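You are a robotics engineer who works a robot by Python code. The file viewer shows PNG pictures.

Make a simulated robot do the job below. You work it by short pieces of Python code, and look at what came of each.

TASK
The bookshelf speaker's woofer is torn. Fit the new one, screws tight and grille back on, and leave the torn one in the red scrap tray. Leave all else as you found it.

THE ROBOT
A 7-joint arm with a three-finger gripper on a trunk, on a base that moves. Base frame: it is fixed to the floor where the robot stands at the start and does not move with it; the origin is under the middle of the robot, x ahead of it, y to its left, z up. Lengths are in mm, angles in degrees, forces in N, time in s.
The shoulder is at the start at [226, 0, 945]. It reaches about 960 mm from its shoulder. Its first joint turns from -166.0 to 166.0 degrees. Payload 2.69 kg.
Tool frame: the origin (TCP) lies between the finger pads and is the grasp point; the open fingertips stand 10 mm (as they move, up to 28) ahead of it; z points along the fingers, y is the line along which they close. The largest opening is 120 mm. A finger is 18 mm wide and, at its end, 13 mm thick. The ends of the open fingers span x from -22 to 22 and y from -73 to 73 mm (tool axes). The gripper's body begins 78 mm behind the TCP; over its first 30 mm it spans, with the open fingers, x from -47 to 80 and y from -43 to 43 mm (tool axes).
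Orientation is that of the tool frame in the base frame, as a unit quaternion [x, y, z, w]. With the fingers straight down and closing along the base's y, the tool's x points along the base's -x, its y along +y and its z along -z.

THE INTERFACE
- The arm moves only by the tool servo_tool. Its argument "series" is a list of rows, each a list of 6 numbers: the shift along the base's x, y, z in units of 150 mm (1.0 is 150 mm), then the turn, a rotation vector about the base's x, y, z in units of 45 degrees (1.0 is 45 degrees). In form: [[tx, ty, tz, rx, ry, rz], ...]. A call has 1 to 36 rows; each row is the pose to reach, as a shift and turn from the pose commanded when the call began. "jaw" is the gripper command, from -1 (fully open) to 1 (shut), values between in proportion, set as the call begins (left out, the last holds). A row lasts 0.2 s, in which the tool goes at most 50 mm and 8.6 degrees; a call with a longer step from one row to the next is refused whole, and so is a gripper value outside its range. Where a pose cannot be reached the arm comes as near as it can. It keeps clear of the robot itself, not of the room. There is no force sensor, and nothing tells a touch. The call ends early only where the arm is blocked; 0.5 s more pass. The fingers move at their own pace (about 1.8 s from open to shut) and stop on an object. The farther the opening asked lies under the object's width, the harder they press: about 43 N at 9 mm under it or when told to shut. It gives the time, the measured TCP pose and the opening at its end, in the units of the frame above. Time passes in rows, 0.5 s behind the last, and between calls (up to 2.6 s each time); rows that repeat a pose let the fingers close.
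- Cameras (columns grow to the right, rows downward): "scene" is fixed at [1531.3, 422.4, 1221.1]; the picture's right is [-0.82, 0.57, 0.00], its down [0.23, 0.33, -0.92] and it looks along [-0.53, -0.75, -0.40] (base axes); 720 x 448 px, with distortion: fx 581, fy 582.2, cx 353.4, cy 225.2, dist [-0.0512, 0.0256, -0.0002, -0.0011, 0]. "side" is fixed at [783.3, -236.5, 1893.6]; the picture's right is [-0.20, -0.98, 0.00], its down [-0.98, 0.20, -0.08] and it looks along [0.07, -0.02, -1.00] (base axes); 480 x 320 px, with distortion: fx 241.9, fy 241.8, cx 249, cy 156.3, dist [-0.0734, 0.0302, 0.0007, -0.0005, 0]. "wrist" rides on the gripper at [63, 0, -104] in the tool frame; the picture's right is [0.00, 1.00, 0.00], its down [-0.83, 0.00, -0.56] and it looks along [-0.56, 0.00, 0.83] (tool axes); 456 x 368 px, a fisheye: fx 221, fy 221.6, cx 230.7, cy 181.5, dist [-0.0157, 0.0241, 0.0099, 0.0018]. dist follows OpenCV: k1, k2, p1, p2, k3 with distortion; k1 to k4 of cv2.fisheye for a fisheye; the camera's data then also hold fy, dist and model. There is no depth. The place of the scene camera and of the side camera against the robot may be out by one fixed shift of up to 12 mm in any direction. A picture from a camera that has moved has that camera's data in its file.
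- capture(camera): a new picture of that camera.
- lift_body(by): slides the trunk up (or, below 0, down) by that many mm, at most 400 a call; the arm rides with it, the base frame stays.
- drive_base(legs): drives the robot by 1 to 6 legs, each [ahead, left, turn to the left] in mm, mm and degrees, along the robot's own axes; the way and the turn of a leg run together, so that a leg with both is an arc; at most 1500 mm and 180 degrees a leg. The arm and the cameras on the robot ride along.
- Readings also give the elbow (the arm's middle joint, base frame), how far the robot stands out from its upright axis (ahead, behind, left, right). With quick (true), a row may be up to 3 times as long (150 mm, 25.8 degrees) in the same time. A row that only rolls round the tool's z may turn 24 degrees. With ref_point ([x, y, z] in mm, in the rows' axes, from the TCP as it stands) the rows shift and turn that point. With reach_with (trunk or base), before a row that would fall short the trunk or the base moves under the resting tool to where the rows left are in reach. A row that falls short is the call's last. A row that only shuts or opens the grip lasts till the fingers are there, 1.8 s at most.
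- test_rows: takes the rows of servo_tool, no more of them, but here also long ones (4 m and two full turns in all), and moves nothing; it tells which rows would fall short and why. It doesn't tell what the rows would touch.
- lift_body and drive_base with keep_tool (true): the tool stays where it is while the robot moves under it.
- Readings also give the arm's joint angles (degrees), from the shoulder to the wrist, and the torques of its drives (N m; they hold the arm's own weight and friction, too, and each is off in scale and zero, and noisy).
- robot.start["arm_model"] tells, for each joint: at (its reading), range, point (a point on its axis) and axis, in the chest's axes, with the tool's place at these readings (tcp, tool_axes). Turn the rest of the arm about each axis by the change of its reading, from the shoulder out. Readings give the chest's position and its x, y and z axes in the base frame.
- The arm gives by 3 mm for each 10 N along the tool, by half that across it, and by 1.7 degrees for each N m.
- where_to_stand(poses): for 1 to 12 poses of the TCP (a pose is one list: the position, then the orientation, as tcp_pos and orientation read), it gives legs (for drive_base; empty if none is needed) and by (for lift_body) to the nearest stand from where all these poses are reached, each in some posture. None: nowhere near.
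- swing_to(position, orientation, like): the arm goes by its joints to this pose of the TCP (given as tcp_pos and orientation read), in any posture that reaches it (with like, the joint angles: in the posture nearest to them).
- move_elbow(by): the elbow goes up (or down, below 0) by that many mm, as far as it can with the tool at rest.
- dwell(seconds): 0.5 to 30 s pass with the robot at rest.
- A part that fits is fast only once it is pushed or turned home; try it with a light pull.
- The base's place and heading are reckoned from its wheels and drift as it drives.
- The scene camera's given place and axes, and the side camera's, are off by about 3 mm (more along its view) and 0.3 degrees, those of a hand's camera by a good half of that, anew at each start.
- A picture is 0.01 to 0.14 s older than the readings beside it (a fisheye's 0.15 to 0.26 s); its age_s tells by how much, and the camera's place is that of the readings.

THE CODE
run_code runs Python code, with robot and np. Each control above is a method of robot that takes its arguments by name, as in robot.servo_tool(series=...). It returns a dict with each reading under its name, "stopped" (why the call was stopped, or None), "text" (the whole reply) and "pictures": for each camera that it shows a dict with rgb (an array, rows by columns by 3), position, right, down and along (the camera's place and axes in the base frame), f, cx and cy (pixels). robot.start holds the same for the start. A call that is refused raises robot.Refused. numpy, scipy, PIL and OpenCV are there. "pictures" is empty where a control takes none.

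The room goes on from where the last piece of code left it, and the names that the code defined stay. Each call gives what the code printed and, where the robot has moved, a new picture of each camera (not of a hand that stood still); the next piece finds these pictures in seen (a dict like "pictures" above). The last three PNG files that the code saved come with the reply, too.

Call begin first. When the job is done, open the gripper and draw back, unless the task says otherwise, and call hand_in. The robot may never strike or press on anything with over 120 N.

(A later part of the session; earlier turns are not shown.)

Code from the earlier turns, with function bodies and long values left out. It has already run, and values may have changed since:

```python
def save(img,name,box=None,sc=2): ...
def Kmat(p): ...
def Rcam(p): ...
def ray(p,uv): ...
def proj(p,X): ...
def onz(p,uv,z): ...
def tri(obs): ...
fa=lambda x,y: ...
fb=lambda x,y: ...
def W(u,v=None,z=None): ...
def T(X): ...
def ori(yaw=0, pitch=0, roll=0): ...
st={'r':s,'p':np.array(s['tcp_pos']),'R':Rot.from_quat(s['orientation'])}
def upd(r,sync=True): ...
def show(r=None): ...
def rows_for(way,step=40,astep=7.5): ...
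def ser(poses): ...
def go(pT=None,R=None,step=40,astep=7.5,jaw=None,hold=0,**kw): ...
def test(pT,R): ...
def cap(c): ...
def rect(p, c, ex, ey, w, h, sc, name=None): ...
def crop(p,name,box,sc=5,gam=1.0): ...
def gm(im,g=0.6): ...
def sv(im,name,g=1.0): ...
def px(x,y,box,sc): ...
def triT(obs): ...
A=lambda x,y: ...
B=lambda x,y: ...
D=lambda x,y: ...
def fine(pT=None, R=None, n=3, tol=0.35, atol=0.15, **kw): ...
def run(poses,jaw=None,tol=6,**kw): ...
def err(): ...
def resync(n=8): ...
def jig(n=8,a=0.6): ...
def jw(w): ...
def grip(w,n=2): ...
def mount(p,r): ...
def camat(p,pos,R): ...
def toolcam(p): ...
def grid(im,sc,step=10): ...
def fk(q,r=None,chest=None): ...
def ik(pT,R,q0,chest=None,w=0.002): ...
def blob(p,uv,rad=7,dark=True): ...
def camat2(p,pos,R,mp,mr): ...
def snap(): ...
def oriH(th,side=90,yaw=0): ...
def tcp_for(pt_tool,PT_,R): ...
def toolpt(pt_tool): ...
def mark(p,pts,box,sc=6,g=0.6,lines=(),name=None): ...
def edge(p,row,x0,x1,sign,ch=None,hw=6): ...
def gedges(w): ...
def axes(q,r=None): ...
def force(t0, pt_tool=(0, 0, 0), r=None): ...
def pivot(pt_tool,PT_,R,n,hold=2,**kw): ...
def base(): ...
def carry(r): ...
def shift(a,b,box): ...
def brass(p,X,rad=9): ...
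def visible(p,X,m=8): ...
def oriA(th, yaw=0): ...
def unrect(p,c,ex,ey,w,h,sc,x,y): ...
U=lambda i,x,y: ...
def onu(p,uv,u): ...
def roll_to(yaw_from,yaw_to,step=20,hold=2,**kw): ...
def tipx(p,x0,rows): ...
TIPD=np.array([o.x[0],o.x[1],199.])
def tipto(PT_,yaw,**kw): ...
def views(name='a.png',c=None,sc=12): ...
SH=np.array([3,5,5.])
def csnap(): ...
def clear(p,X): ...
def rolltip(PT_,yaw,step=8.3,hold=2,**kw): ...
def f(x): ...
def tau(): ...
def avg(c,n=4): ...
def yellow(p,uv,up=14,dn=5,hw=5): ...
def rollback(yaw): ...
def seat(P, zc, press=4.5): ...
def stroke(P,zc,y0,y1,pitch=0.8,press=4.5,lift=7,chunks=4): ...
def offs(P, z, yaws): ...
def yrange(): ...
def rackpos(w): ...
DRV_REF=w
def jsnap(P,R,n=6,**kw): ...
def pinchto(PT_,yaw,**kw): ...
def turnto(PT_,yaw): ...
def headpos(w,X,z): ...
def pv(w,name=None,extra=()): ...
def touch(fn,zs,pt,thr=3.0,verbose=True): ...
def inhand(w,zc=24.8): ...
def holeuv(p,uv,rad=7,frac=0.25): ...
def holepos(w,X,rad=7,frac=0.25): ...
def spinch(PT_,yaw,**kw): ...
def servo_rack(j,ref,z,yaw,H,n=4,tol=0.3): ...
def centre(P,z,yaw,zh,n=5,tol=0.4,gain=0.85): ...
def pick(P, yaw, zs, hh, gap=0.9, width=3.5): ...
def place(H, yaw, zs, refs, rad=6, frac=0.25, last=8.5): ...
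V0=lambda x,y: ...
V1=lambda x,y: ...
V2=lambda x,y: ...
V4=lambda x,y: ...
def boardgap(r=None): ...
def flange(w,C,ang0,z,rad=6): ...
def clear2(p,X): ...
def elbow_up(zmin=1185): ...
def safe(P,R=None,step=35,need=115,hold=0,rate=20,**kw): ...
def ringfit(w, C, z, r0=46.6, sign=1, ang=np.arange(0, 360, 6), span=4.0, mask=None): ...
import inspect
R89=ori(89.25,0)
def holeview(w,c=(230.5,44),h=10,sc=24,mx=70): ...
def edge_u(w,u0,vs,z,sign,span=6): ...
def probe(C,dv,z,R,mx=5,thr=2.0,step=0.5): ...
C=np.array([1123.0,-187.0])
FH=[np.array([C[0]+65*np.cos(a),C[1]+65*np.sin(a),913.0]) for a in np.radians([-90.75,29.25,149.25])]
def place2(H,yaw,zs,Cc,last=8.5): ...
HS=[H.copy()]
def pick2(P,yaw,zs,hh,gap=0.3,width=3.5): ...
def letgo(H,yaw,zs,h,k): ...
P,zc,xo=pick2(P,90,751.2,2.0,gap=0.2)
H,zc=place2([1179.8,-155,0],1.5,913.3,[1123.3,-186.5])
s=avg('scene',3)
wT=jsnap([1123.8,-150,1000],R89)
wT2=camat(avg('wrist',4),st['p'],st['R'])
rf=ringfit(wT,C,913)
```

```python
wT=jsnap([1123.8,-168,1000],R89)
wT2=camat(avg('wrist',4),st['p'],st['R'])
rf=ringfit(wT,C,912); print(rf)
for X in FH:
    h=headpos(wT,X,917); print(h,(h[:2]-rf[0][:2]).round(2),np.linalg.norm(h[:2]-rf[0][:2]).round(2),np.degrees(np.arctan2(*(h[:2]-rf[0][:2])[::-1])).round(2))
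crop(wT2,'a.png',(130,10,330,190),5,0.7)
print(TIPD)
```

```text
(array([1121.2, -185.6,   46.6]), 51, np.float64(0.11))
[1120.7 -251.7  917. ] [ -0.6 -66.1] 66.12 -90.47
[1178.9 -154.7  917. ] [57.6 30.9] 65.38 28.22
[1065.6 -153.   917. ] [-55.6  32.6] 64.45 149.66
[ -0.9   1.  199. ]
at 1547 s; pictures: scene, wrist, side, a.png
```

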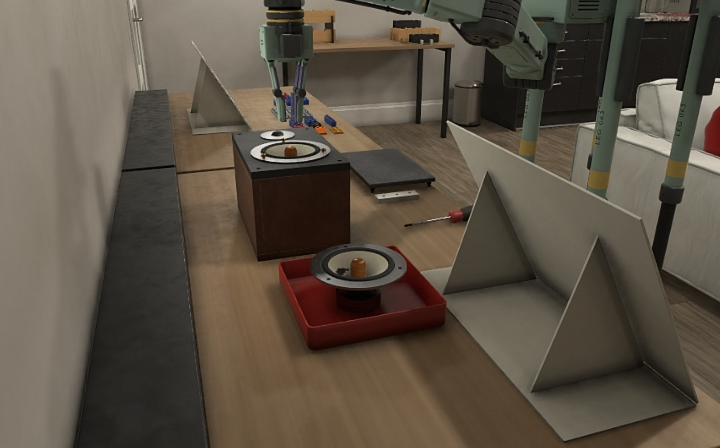

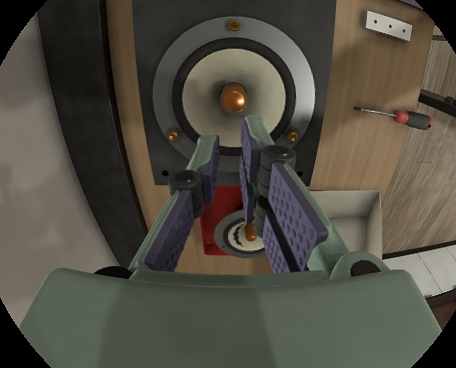

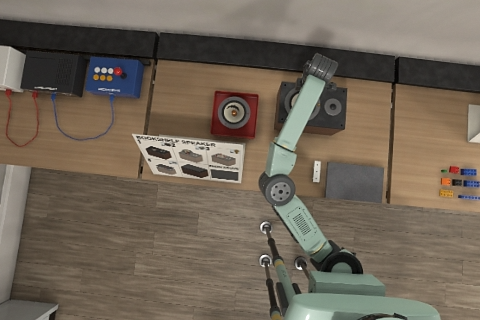

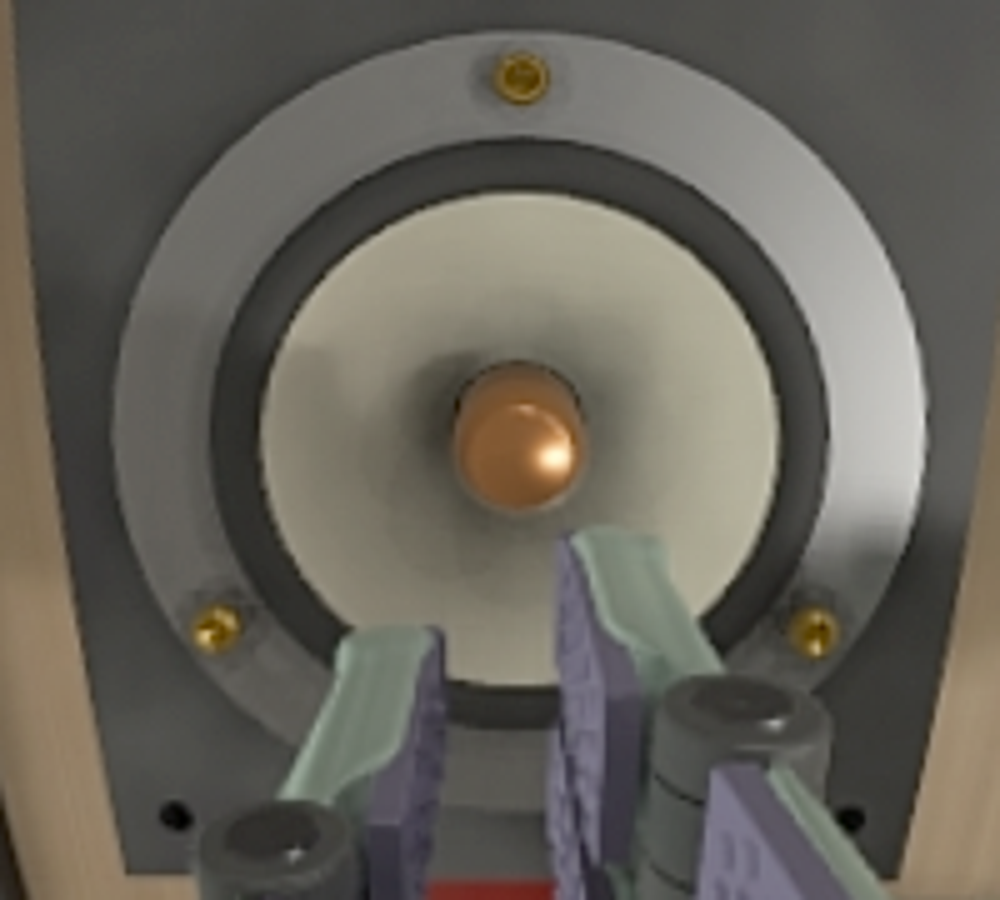

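```python
go([1124,-200,1010],ori(179.5,0),astep=8); show()
carry(robot.drive_base(legs=[[-355,38,0]])); print(boardgap())
carry(robot.lift_body(by=-140)); print(boardgap())
Ra=oriA(4.2,-0.5)
print(test([630,-146,800],Ra))
print(DRV_REF.keys() if isinstance(DRV_REF,dict) else type(DRV_REF))
```

```text
t 1549.6 T [1124.9 -200.8 1011.9] ypr [179.4  -0.    0.1] grip 13.5 stopped None
   q [-45.4, 114.8, 91.1, 67.4, 66.4, 98.2, -22.4] tau [0.53, 29.4, -6.89, -4.05, -0.06, -0.02, -0.01] elbowT [ 782.8  -91.2 1178. ]
t 1552.1 T [ 774.8 -164.  1013.1] ypr [179.4  -0.    0.1] grip 13.5 stopped None
   q [-45.5, 114.9, 91.1, 67.3, 66.4, 98.2, -22.3] tau [0.51, 29.13, -6.81, -3.81, -0.08, -0.04, -0.07] elbowT [ 436.3  -56.7 1182.3]
base [ -42.4 -271.8] -16.5 chest z 1029.7 [-607.0, 7.0]
[517, 345, 237]
t 1554.4 T [ 774.9 -164.2  872.3] ypr [179.4  -0.    0.1] grip 13.5 stopped None
   q [-45.5, 114.8, 91.1, 67.5, 66.5, 98.1, -22.4] tau [0.07, 28.11, -6.95, -4.08, 0.01, -0.08, -0.1] elbowT [ 437.   -56.2 1042.2]
base [ -42.9 -271.7] -16.5 chest z 892.2 [-467.0, 147.0]
[455, 267, 216]
would fall short: row 6 (row 6: joint 4 at its end (1 is at the shoulder); short by 27.0 mm and 13.0 degrees; the last pose is in reach with the trunk moved by 50.0 mm; with reach_with the robot looks for a place from which the rows are in reach)
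dict_keys(['position', 'right', 'down', 'along', 'f', 'cx', 'cy', 'fy', 'dist', 'model', 'age_s', 'rgb', 'cmd', 'meas', 'q'])
at 1554 s; pictures: scene, wrist, side
```

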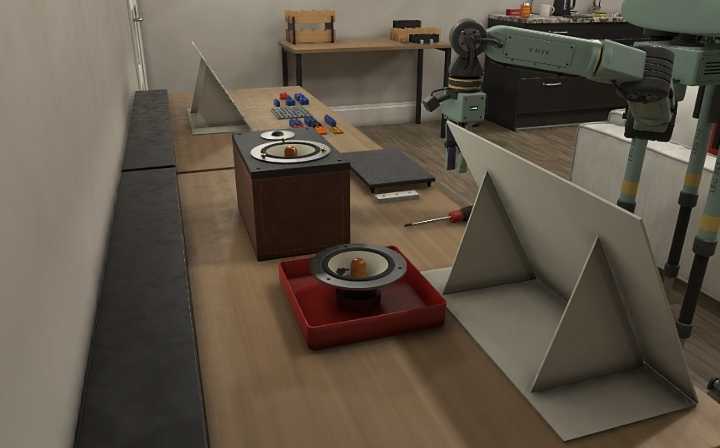

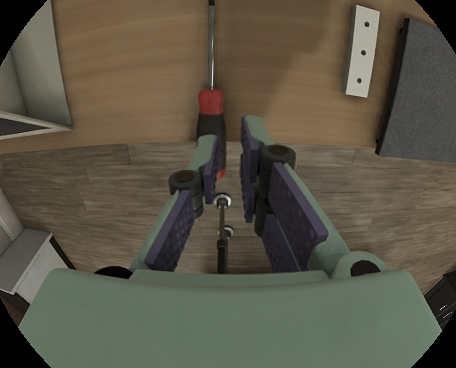

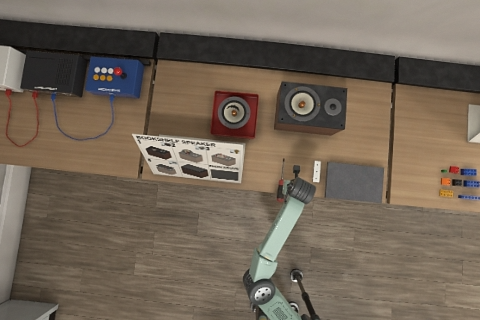

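```python
print(T(DRV_REF['cmd'][0]),DRV_REF['q'])
Rd=ori(179.5,0)
go([735,-145,860],Rd,jaw=jw(70),hold=4); jig(6)
w=camat(avg('wrist',4),st['p'],st['R'])
im=rect(w,W([790,-145,757]),W([0,-1,0]),W([1,0,0]),100,260,4); sv(grid(im,4,10),'a.png',0.7)
sv(DRV_REF['rgb'],'b.png')
```

```text
[ 709. -150.  760.] [-94.8, 25.6, 84.0, 133.5, 162.8, 45.1, -13.0]
resync [-0.5  0.3 -1.9] [ 0.2 -0.3 -0. ]
at 1559 s; pictures: scene, wrist, side, a.png, b.png
```

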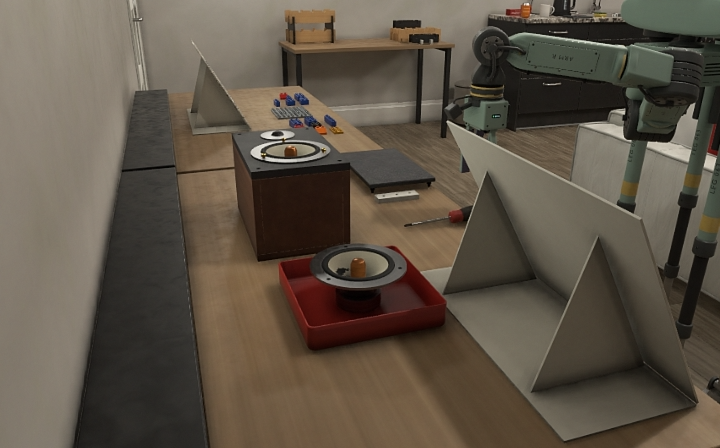

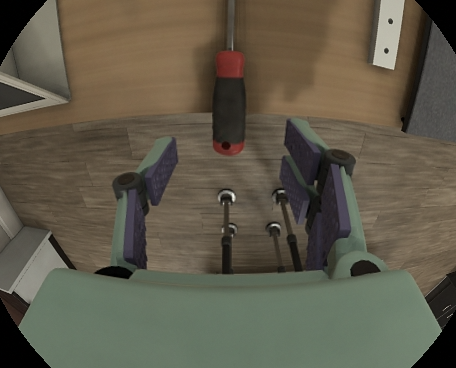

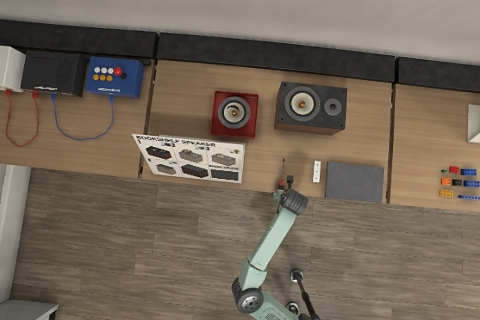

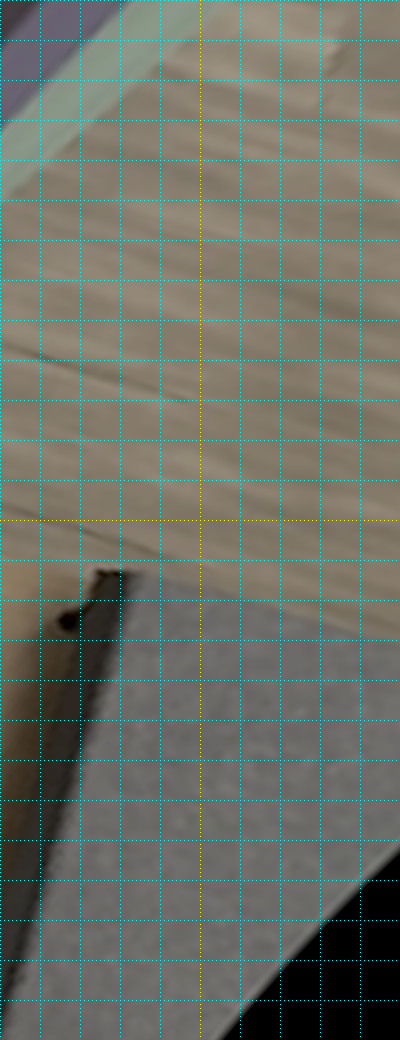

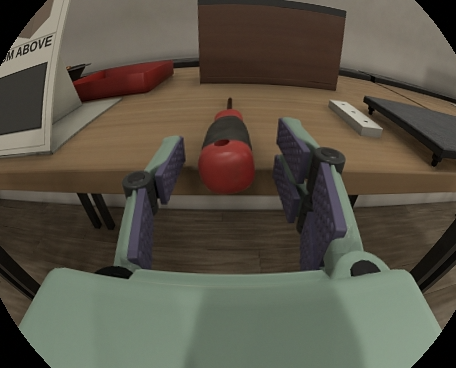

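```python
im=rect(w,[770,-145,758],[0,-1,0],[-1,0,0],100,180,5); sv(grid(im,5,10),'a.png',0.7)
print(T(onz(w,[229,155],759.5)),T(onz(w,[200,113.5],741.5)),T(onz(w,[260,112.5],741.5)),T(onz(w,[231,2],751)))
carry(robot.drive_base(legs=[[-22,0,0]]))
for P in ([700,-144,850],[660,-144,765],[700,-144,759.4]): print(test(P,Ra))
```

```text
[ 693.2 -143.   759.5] [ 733.2 -113.1  741.5] [ 733.9 -175.4  741.5] [ 844.3 -145.9  751. ]
t 1560.0 T [ 713.9 -143.7  859.7] ypr [179.5  -0.3  -0.2] grip 69.5 stopped None
   q [-54.4, 114.3, 87.6, 78.9, 66.7, 96.5, -25.3] tau [0.87, 26.57, -7.83, -4.01, -0.08, 0.08, -0.05] elbowT [ 378.4  -19.4 1038.8]
base [ -62.7 -269.7] -16.5 chest z 888.3 [-465.0, 148.0]
every row is in reach
every row is in reach
every row is in reach
at 1560 s; pictures: scene, wrist, side, a.png
```

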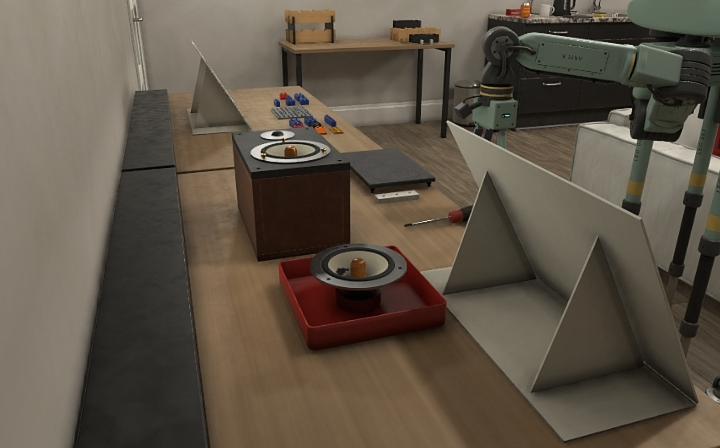

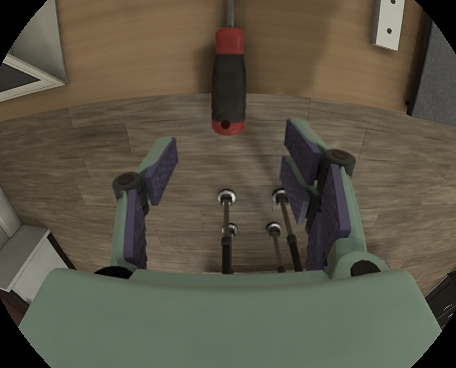

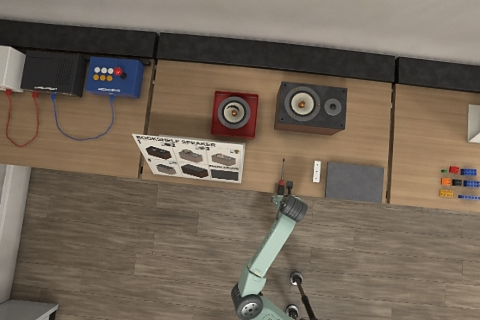

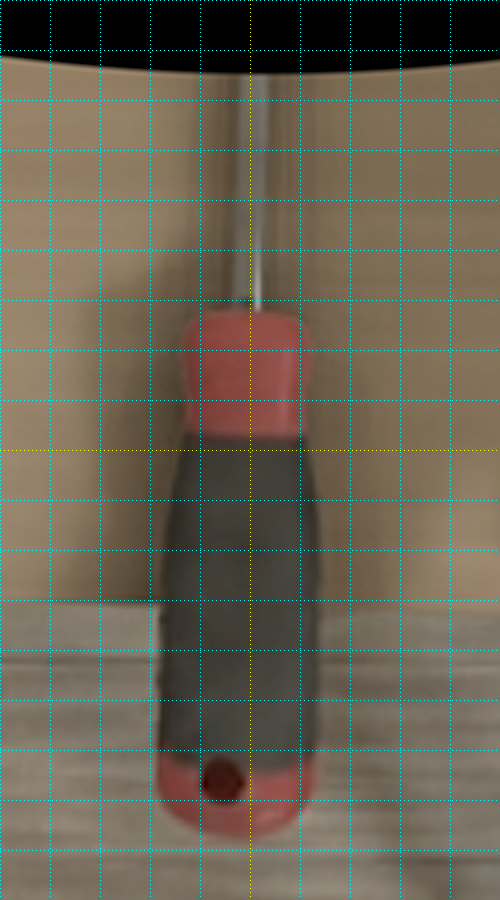

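```python
Ra=oriA(4.2,-1.3)
go([690,-143,850],oriA(45,-1.3),step=25); show()
go([660,-142,800],Ra,step=20); show()
go([660,-141.7,763],Ra,step=10,hold=2,jaw=jw(50)); jig(6); show()
w=csnap()
crop(w,'a.png',(170,70,290,190),7,0.7)
for X in ([694,-142.5,760],[797,-144.8,752.5],[900,-147.2,745]): print(proj(w,W(X)))
```

```text
t 1561.7 T [ 689.6 -144.4  848. ] ypr [178.6 -45.   -0.1] grip 69.5 stopped None
   q [-81.9, 99.5, 74.1, 123.4, 105.0, 64.8, -47.3] tau [0.78, 19.61, -9.24, -3.21, 0.63, -1.05, -0.05] elbowT [243.2  78.5 956.6]
t 1563.4 T [ 658.9 -143.6  799.3] ypr [176.8 -85.8  -1.9] grip 69.5 stopped None
   q [-102.1, 46.1, 91.0, 141.9, 163.6, 45.9, -34.5] tau [0.4, 11.51, -5.15, 4.7, 0.66, -1.83, -0.12] elbowT [138.8 -10.9 637.5]
resync [-0.2 -0.9 -0.8] [ 0.1 -0.   0.1]
t 1567.9 T [ 659.6 -142.1  762.5] ypr [177.7 -85.9  -1. ] grip 50.3 stopped None
   q [-110.6, 29.8, 96.2, 139.9, 157.8, 44.7, -13.3] tau [0.56, 6.88, -3.03, 6.98, 0.21, -2.32, -0.1] elbowT [132.5 -93.  574.1]
[228.7 143.3]
[229.4 105.9]
[229.8  89.7]
at 1568 s; pictures: scene, wrist, side, a.png
```

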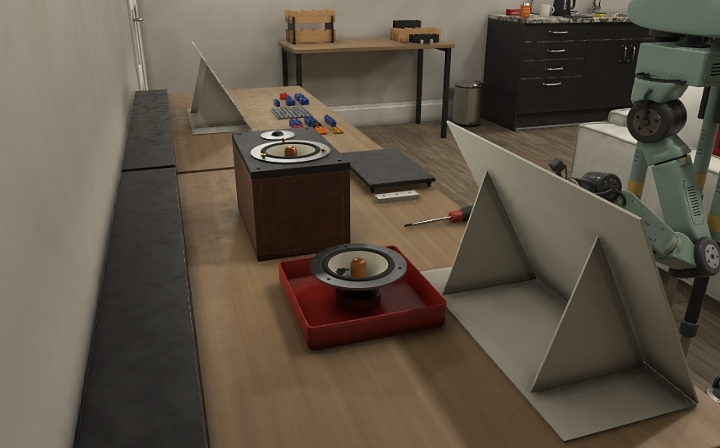

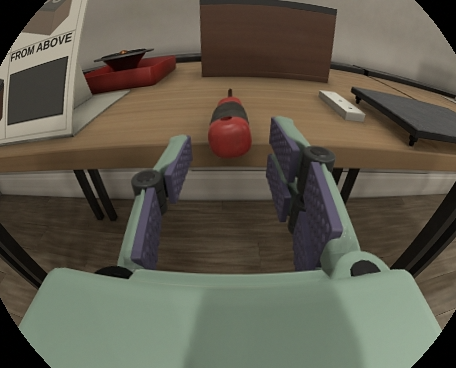

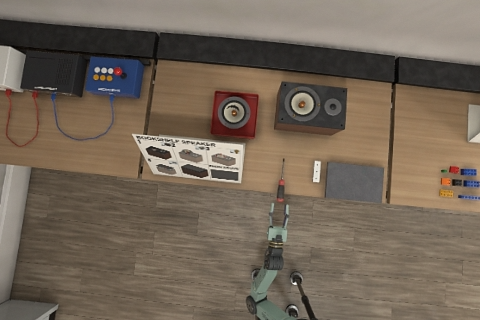

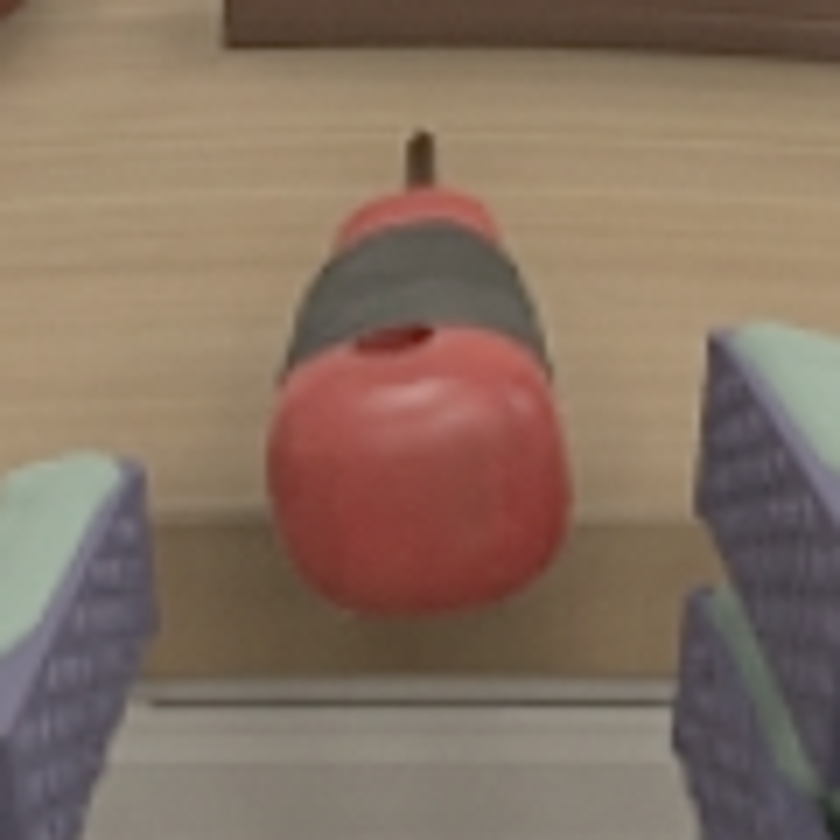

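```python
t0=tau()
go([690,-142.7,759.6],Ra,step=8,hold=1); print(force(t0),err())
go([701,-143.0,759.4],Ra,step=4,hold=2); print(force(t0),err())
w=csnap()
sv(np.hstack([crop(w,None,(160,80,300,220),5,0.7),crop(DRV_REF,None,(160,80,300,220),5,0.7)]),'a.png')
def edge_row(p,cols,r0,r1):
    g=p['rgb'][r0:r1,cols[0]:cols[1]].astype(float).mean(2).mean(1); d=-np.diff(g); i=np.argmax(d); ww=np.clip(d[i-1:i+2],0,None); return r0+(ww*(np.arange(i-1,i+2)+.5)).sum()/ww.sum()
for p in (w,DRV_REF):
    e=edge_row(p,(258,266),155,180); print(e,T(onz(p,[262,e],741.5)))
```

```text
[0.5 0.4 0.3] (array([-0.7,  0.3,  0.5]), array([ 0.1,  0. , -0. ]))
[-1.4  0.3  0.4] (array([-0.9, -0.8,  0. ]), array([ 0.1, -0.1,  0.1]))
164.52385321100917 [ 731.9 -167.   741.5]
169.20498084291188 [ 736.5 -173.1  741.5]
at 1570 s; pictures: scene, wrist, side, a.png
```

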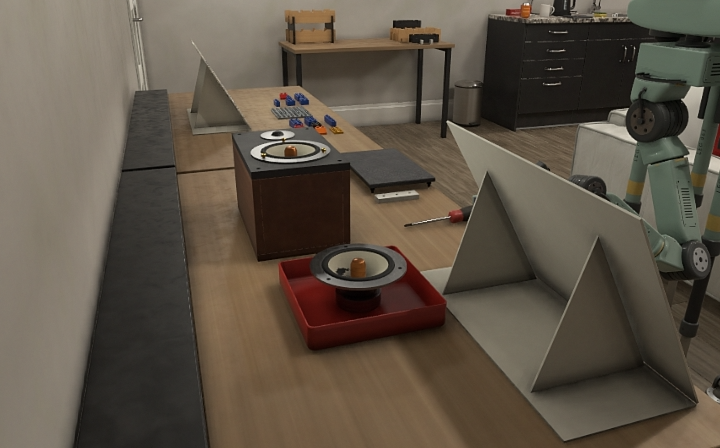

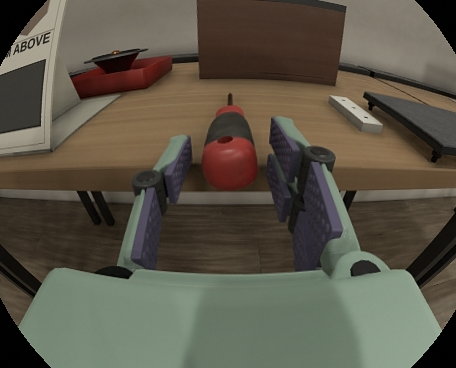

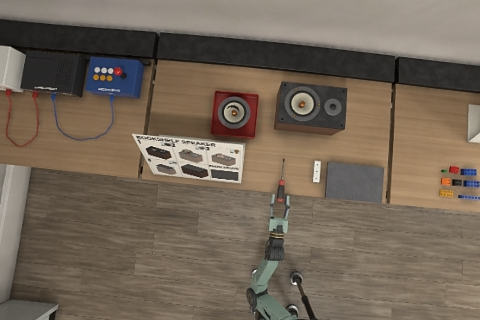

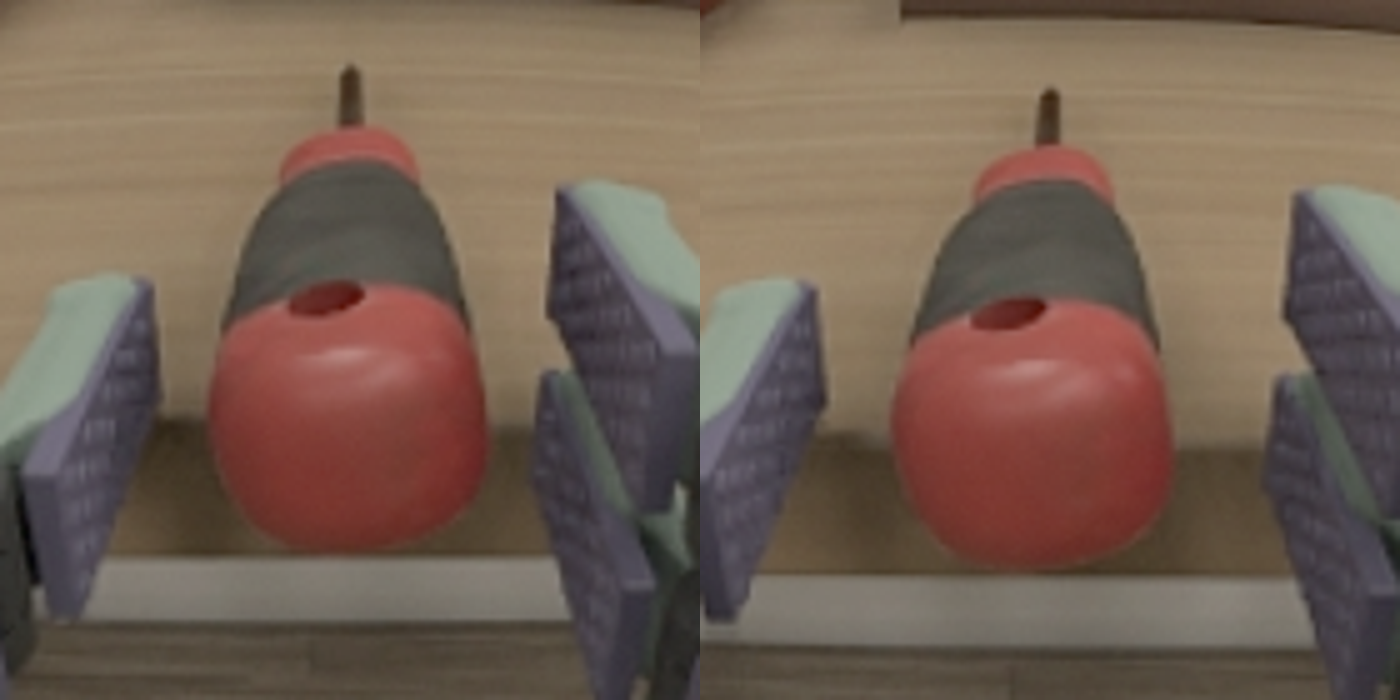

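```python
tw=toolcam(w); print('axis px',proj(tw,W([0,0,199])),proj(tw,W([0,0,-7])))
go([701.5,-143.1,759.4],Ra,hold=1)
r=run([(st['p'],st['R'])]*7,jaw=1.0,tol=8); show(); print(force(t0)); i1=crop(csnap(),None,(180,70,280,210),5,0.7)
go([700.5,-143.1,768],Ra,step=3,hold=2); show(); print(force(t0)); i2=crop(csnap(),None,(180,70,280,210),5,0.7)
go([695,-143.1,810],Ra,step=10,hold=2); show(); w=csnap(); i3=crop(w,None,(180,70,280,210),5,0.7)
sv(np.hstack([i1,i2,i3]),'a.png')
```

```text
axis px [230.2  95.1] [229.8 175.8]
t 1573.2 T [ 700.6 -142.7  759.5] ypr [-178.5  -85.7    2.7] grip 33.3 stopped None
   q [-97.9, 28.7, 86.5, 133.5, 159.7, 44.5, -13.9] tau [0.6, 8.99, -3.4, 6.86, 0.21, -2.38, -0.07] elbowT [171.6 -89.1 570.1]
[0.3 0.2 0.3]
t 1574.3 T [ 699.7 -142.5  768.4] ypr [-178.3  -85.5    3. ] grip 33.3 stopped None
   q [-95.9, 29.5, 84.2, 134.2, 159.4, 46.2, -14.8] tau [1.11, 10.2, -3.79, 7.48, 0.23, -2.63, -0.11] elbowT [174.3 -84.2 577.4]
[0.2 0.1 1.5]
t 1575.8 T [ 695.9 -144.4  810.2] ypr [-178.4  -85.6    2.8] grip 33.3 stopped None
   q [-89.5, 34.3, 76.5, 136.8, 158.2, 51.9, -19.8] tau [0.05, 11.69, -4.11, 5.7, 0.38, -2.77, -0.05] elbowT [192.3 -57.6 596. ]
at 1576 s; pictures: scene, wrist, side, a.png
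```

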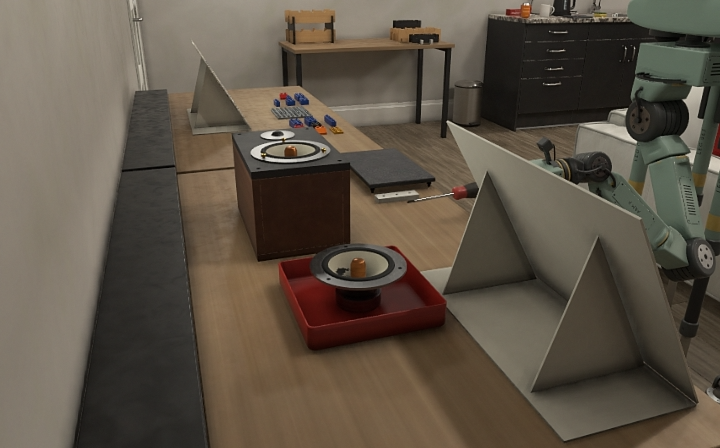

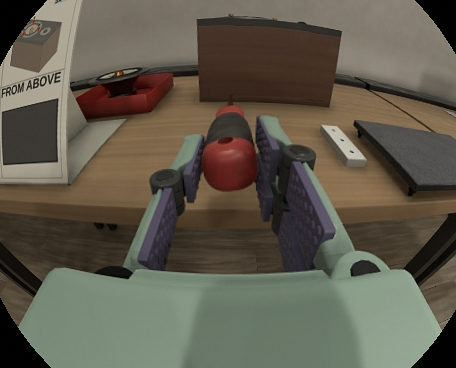

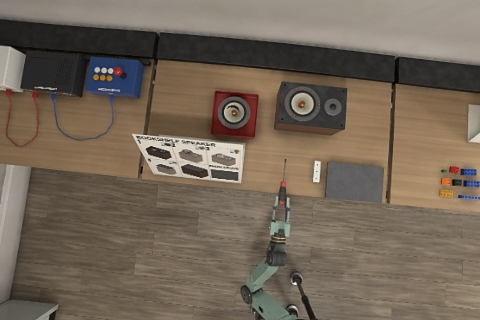

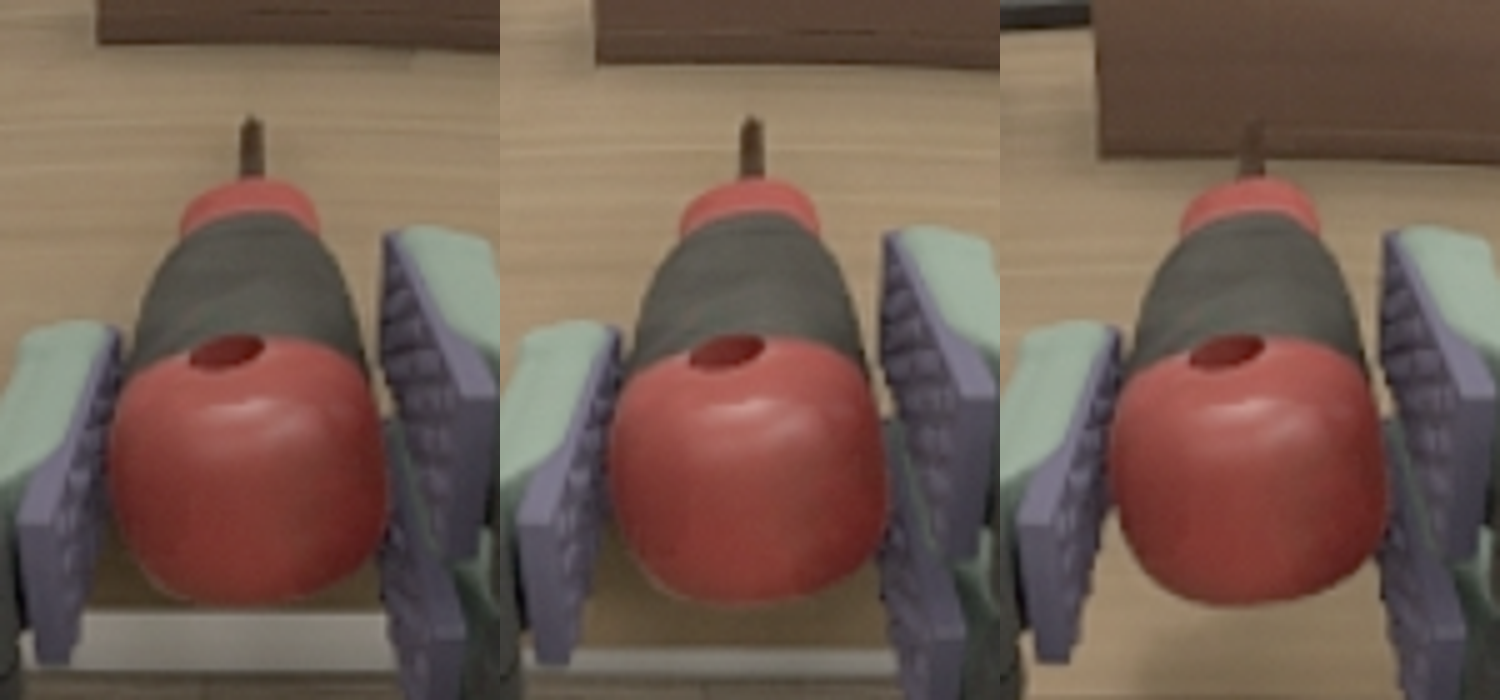

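```python
go([700,-143,850],Ra,step=15); 
carry(robot.lift_body(by=140))
print(test([740,-170,1010],oriA(45,-1.3)))
go([740,-170,1010],oriA(45,-1.3),step=25); show(); print(toolpt(TIPD))
print(test([790,-190,1060],ori(179,0)))
go([790,-190,1060],ori(179,0),step=25,hold=1); show(); print(toolpt(TIPD)); st['yaw']=179
```

```text
t 1579.0 T [ 700.6 -144.   989.3] ypr [-178.1  -85.4    3. ] grip 33.3 stopped None
   q [-82.5, 40.7, 68.8, 136.7, 156.3, 56.6, -24.9] tau [1.06, 15.77, -5.4, 4.84, 0.5, -2.38, -0.14] elbowT [224.  -31.  765.3]
base [ -62.7 -269.8] -16.5 chest z 1027.9 [-605.0, 8.0]
every row is in reach
t 1580.6 T [ 740.8 -171.5 1010.6] ypr [178.5 -45.2   0.2] grip 33.3 stopped None
   q [-59.2, 74.0, 53.6, 114.5, 122.5, 94.2, -34.9] tau [-0.13, 23.46, -7.72, 1.2, 0.79, -1.72, -0.07] elbowT [362.2  24.9 948.4]
[ 880.  -174.1  868.6]
every row is in reach
t 1582.7 T [ 789.8 -190.3 1061.7] ypr [179.2  -0.6   0.3] grip 33.3 stopped None
   q [-32.0, 108.2, 73.9, 48.5, 86.1, 113.1, -18.5] tau [0.74, 31.95, -5.84, -0.45, 0.01, -0.09, -0.09] elbowT [ 464.6 -115.7 1148. ]
[ 789.  -190.9  861. ]
at 1583 s; pictures: scene, wrist, side
```

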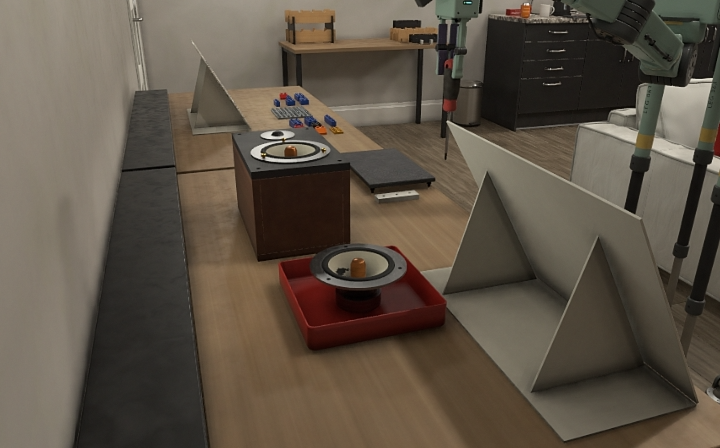

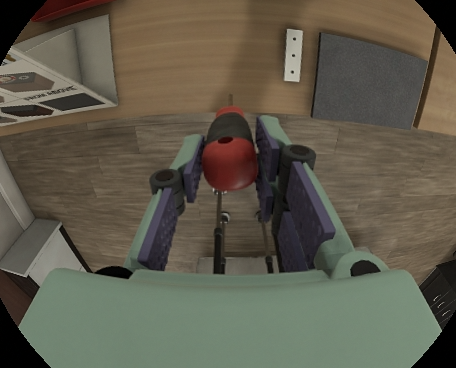

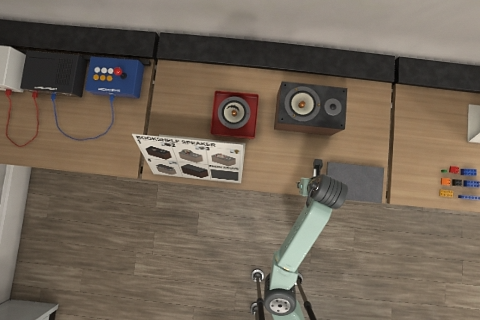

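```python
st['r']=robot.move_elbow(by=80); show()
print(test([670,-170,1150],ori(179,0)))
go([700,-170,1080],ori(179,0),step=25); st['r']=robot.move_elbow(by=50); show()
print(test([670,-160,1150],ori(179,0)))
go([670,-160,1150],ori(179,0),step=20,hold=1); show(); print(toolpt(TIPD))
```

```text
t 1584.1 T [ 790.1 -189.9 1061.8] ypr [178.9  -0.5   0.3] grip 33.3 stopped None
   q [-31.5, 122.9, 107.5, 48.0, 54.3, 99.6, -13.0] tau [-0.1, 31.18, -5.17, -5.99, 0.0, 0.19, -0.03] elbowT [ 439.1 -134.5 1213.2]
every row is in reach
t 1585.8 T [ 701.3 -170.4 1081.4] ypr [178.9  -0.5   0.3] grip 33.3 stopped None
   q [-52.6, 124.0, 87.5, 73.8, 57.5, 100.5, -23.7] tau [0.42, 25.17, -6.6, -5.44, -0.06, 0.05, -0.06] elbowT [ 368.6  -50.2 1229. ]
every row is in reach
t 1587.1 T [ 670.1 -159.9 1152. ] ypr [178.9  -0.5   0.3] grip 33.3 stopped None
   q [-54.0, 124.0, 76.5, 69.8, 60.3, 111.5, -24.3] tau [0.83, 24.48, -6.26, -4.42, -0.1, 0.06, -0.06] elbowT [ 359.6  -45.8 1236.3]
[ 669.  -160.9  951. ]
at 1587 s; pictures: scene, wrist, side
```

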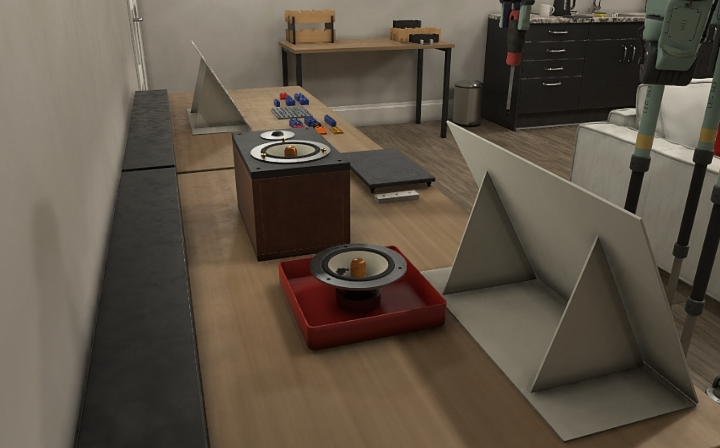

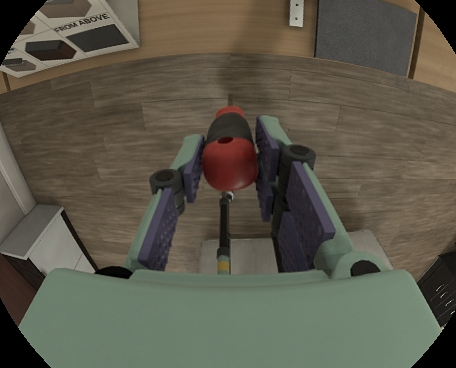

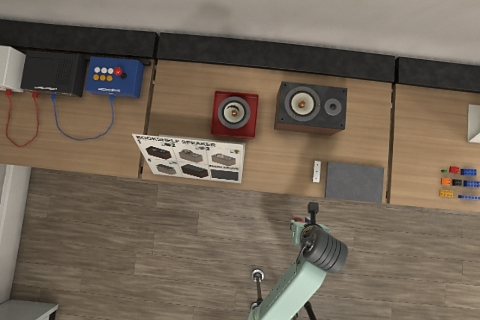

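```python
carry(robot.drive_base(legs=[[448,-48,0]])); print(boardgap()); print(toolpt(TIPD))
jig(6); print(yrange())
w=csnap(); crop(w,'a.png',(170,30,290,150),7,0.7)
print(SH if 'SH' in globals() else None)
```

```text
t 1590.1 T [1121.3 -214.1 1152. ] ypr [178.7  -0.4   0.4] grip 33.3 stopped None
   q [-54.2, 124.0, 76.5, 70.0, 60.3, 111.4, -24.3] tau [1.08, 24.42, -6.39, -4.67, -0.04, 0.18, -0.04] elbowT [ 811.8  -99.4 1236. ]
base [ 385.5 -317.5] -16.9 chest z 1027.5 [-605.0, 8.0]
[289, 289, 351]
[1121.8 -216.4  953. ]
resync [0.9 0.5 0.3] [0. 0. 0.]
(-8.199999999999989, 317.8)
[3. 5. 5.]
at 1593 s; pictures: scene, wrist, side, a.png
```

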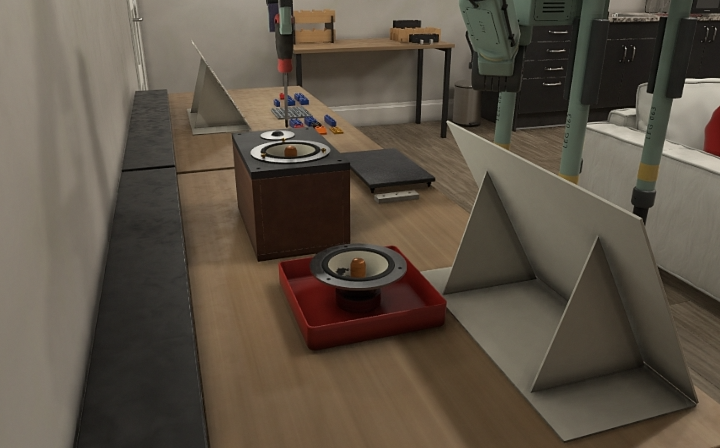

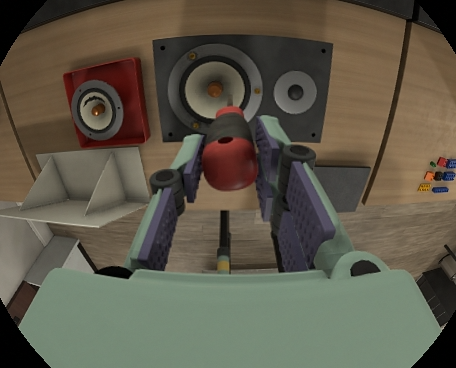

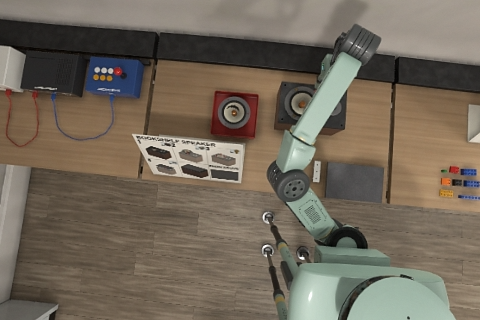

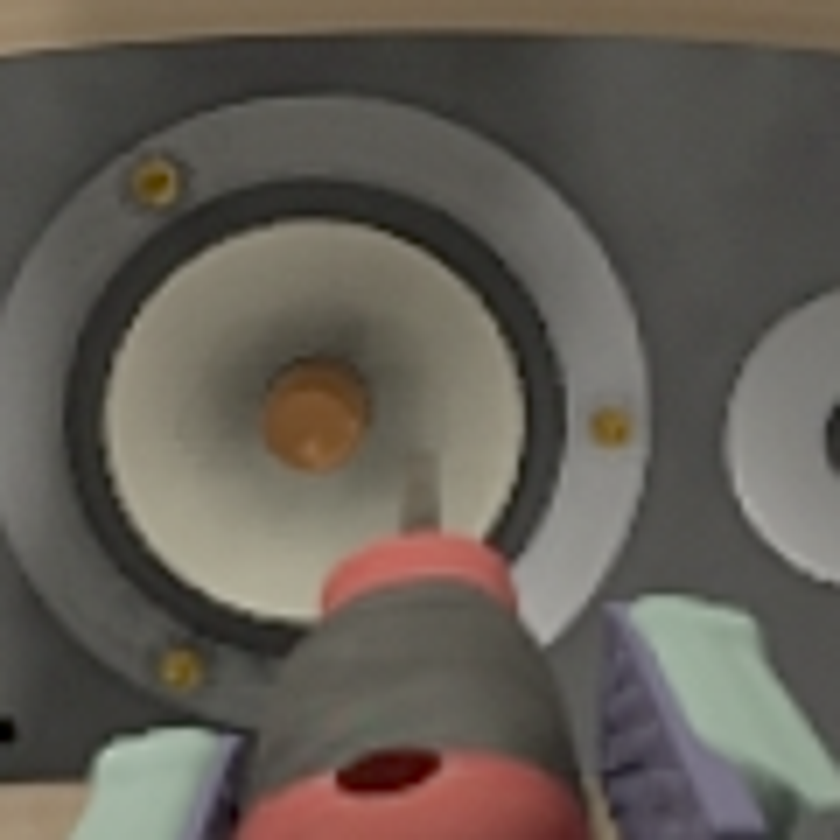

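```python
SP=np.array([T(onz(w,brass(w,X,5),917.5)) for X in [T(onz(w,uv,917.5)) for uv in [(257.3,90.6),(192,55.5),(195.5,125.3)]]]); print(SP,SP.mean(0))
s=avg('scene',2)
for X in ([1200,-260,950],[1230,-200,940],[1260,-200,900],[1010,-150,880],[990,-140,820],[1150,-170,925],[1090,-180,925]):
    print(X,proj(s,W(np.array(X)+SH)),test(np.array(X)+[0,0,199],ori(179,0)))
```

```text
[[1123.4 -256.1  917.5]
 [1181.2 -159.8  917.5]
 [1068.9 -157.6  917.5]] [1124.5 -191.2  917.5]
[1200, -260, 950] [242.9 125.1] every row is in reach
[1230, -200, 940] [231.4 139.2] every row is in reach
[1260, -200, 900] [216.7 161.9] every row is in reach
[1010, -150, 880] [354.7 167.3] every row is in reach
[990, -140, 820] [366.2 197.7] every row is in reach
[1150, -170, 925] [278.3 147.7] every row is in reach
[1090, -180, 925] [309.  143.6] every row is in reach
at 1593 s; pictures: scene, wrist, side
```

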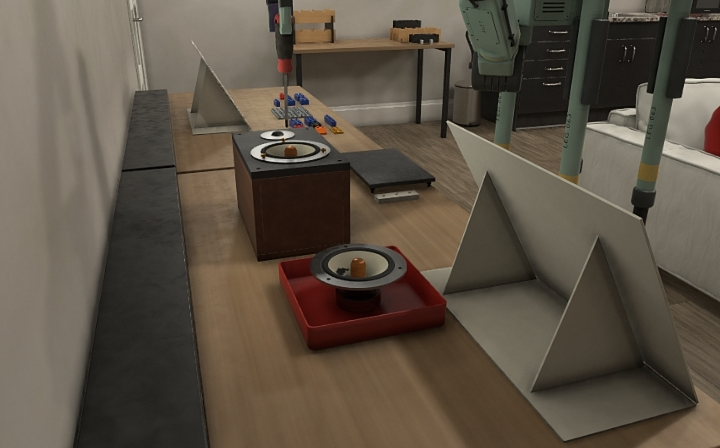

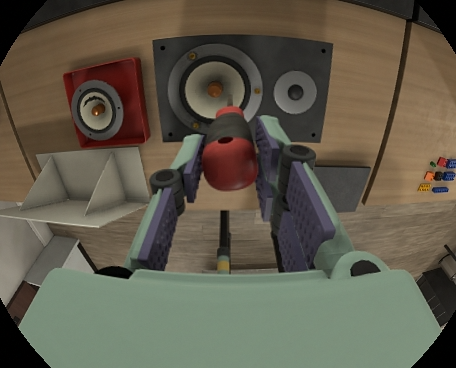

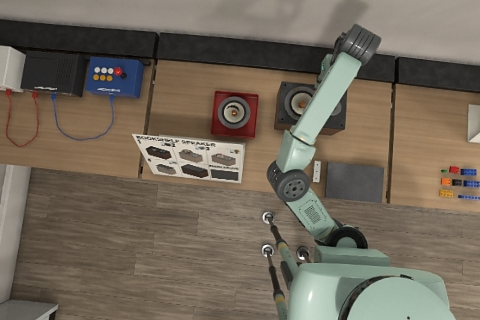

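```python
TIPD=np.array([0,0,199.])
PC=[1168,-250,952]
rolltip(PC,179); show(); print(yrange())
data=[];ims=[]
for y in (270,315,225,180,135,90,45,0):
    rollback(y); run([(st['p'],st['R'])]*2); s=avg('scene',3); uv=proj(s,W(np.array(PC)+SH))
    g=s['rgb'][114:120,250:268].astype(float).mean(2).mean(0); x0=250+int(np.argmin(g))
    x=tipx(s,x0,(114,120)); data.append((y,x)); ims.append(crop(s,None,(245,100,272,135),8,1.0))
data=np.array(data); print(data.round(2).tolist(),uv)
sv(np.hstack(ims),'a.png')
rgt=T(s['right']); dist=(W(np.array(PC)+SH)-s['position'])@np.array(s['along']); mmpx=dist/581
ray=T(W(np.array(PC)+SH)-s['position']); 
J=np.array([(proj(s,W(np.array(PC)+SH+e))-uv)[0] for e in np.eye(3)]); print(J)
A=np.array([[1,J@T(ori(y,0).apply([1,0,0])),J@T(ori(y,0).apply([0,1,0]))] for y in data[:,0]])
sol=np.linalg.lstsq(A,data[:,1],rcond=None)[0]; print(sol,(A@sol-data[:,1]).round(2))
```

```text
t 1594.2 T [1168.2 -251.  1151. ] ypr [179.   -0.1  -0. ] grip 33.3 stopped None
   q [-41.4, 123.7, 82.3, 57.9, 63.5, 112.9, -23.1] tau [0.58, 27.55, -5.75, -3.89, -0.17, -0.11, -0.07] elbowT [ 856.2 -148.4 1231. ]
(-7.099999999999994, 318.9)
[[270.0, 259.75], [315.0, 259.86], [225.0, 259.83], [180.0, 259.43], [135.0, 259.38], [90.0, 259.13], [45.0, 259.67], [0.0, 259.77]] [260.3 124. ]
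[-0.5  0.1 -0. ]
[259.6   0.4  -0.5] [ 0.1  0.  -0.1  0.  -0.1  0.2 -0.2 -0. ]
at 1607 s; pictures: scene, wrist, side, a.png
```

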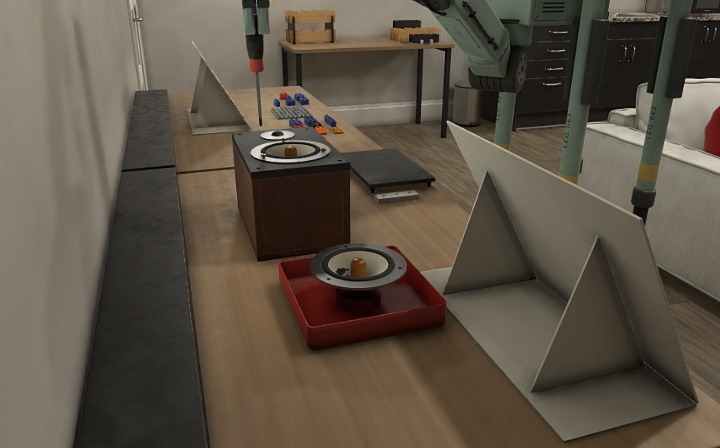

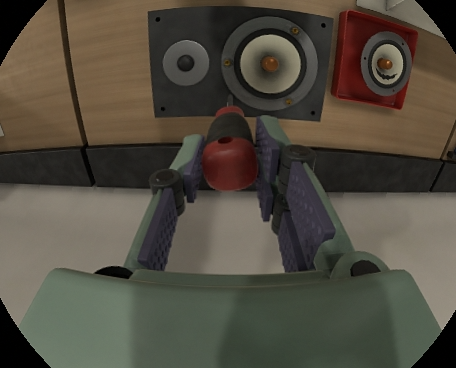

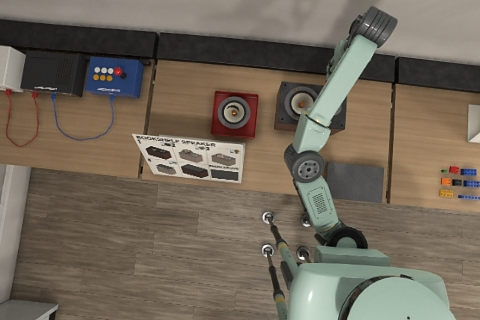

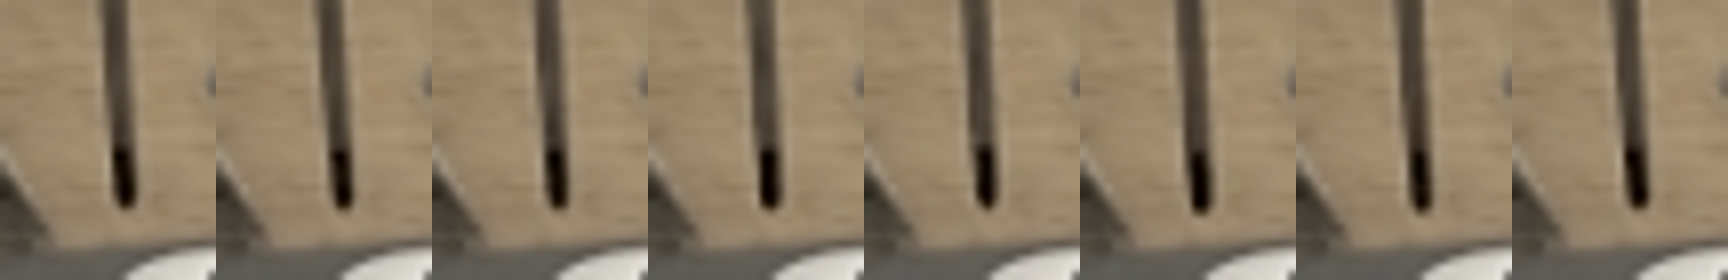

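```python
TIPD=np.array([0.4,-0.5,201.5]); TCOL=229.9
def offs(P,z,yaws):
    A=[];b=[];ims=[]
    for y in yaws:
        rollback(y); rolltip([P[0],P[1],z],y); w=csnap(); uv=brass(w,[P[0],P[1],z-8],5)
        d=(uv[0]-TCOL)*316/221; yt=T(st['R'].apply([0,1,0]))[:2]; A.append(yt); b.append(d); ims.append(crop(w,None,(216,80,246,110),10,0.7))
    x=np.linalg.lstsq(np.array(A),np.array(b),rcond=None)[0]; print('col offsets',np.round(b,2).tolist(),'->',x.round(2).tolist())
    return x,np.hstack(ims)
P0=SP[0].copy()
rolltip([P0[0],P0[1],945],0); rolltip([P0[0],P0[1],929],0); jig(6); show(); print(yrange())
x,im=offs(P0,928,[0,90,180,270]); sv(im,'a.png')
s=avg('scene',3); crop(s,'b.png',(263,115,303,150),16,0.8)
```

```text
resync [-0.4  0.1 -0.8] [-0.2 -0.   0.2]
t 1611.1 T [1124.1 -255.3 1130.1] ypr [ 0.2  0.  -0.2] grip 33.3 stopped None
   q [-50.5, 119.4, 72.6, 74.6, 63.9, 112.3, 146.2] tau [0.54, 23.97, -6.76, -3.61, 0.02, 0.03, -0.05] elbowT [ 832.2  -98.9 1213. ]
(-16.80000000000001, 309.2)
col offsets [1.63, -2.98, -1.92, -0.3] -> [1.34, 1.77]
at 1618 s; pictures: scene, wrist, side, a.png, b.png
```

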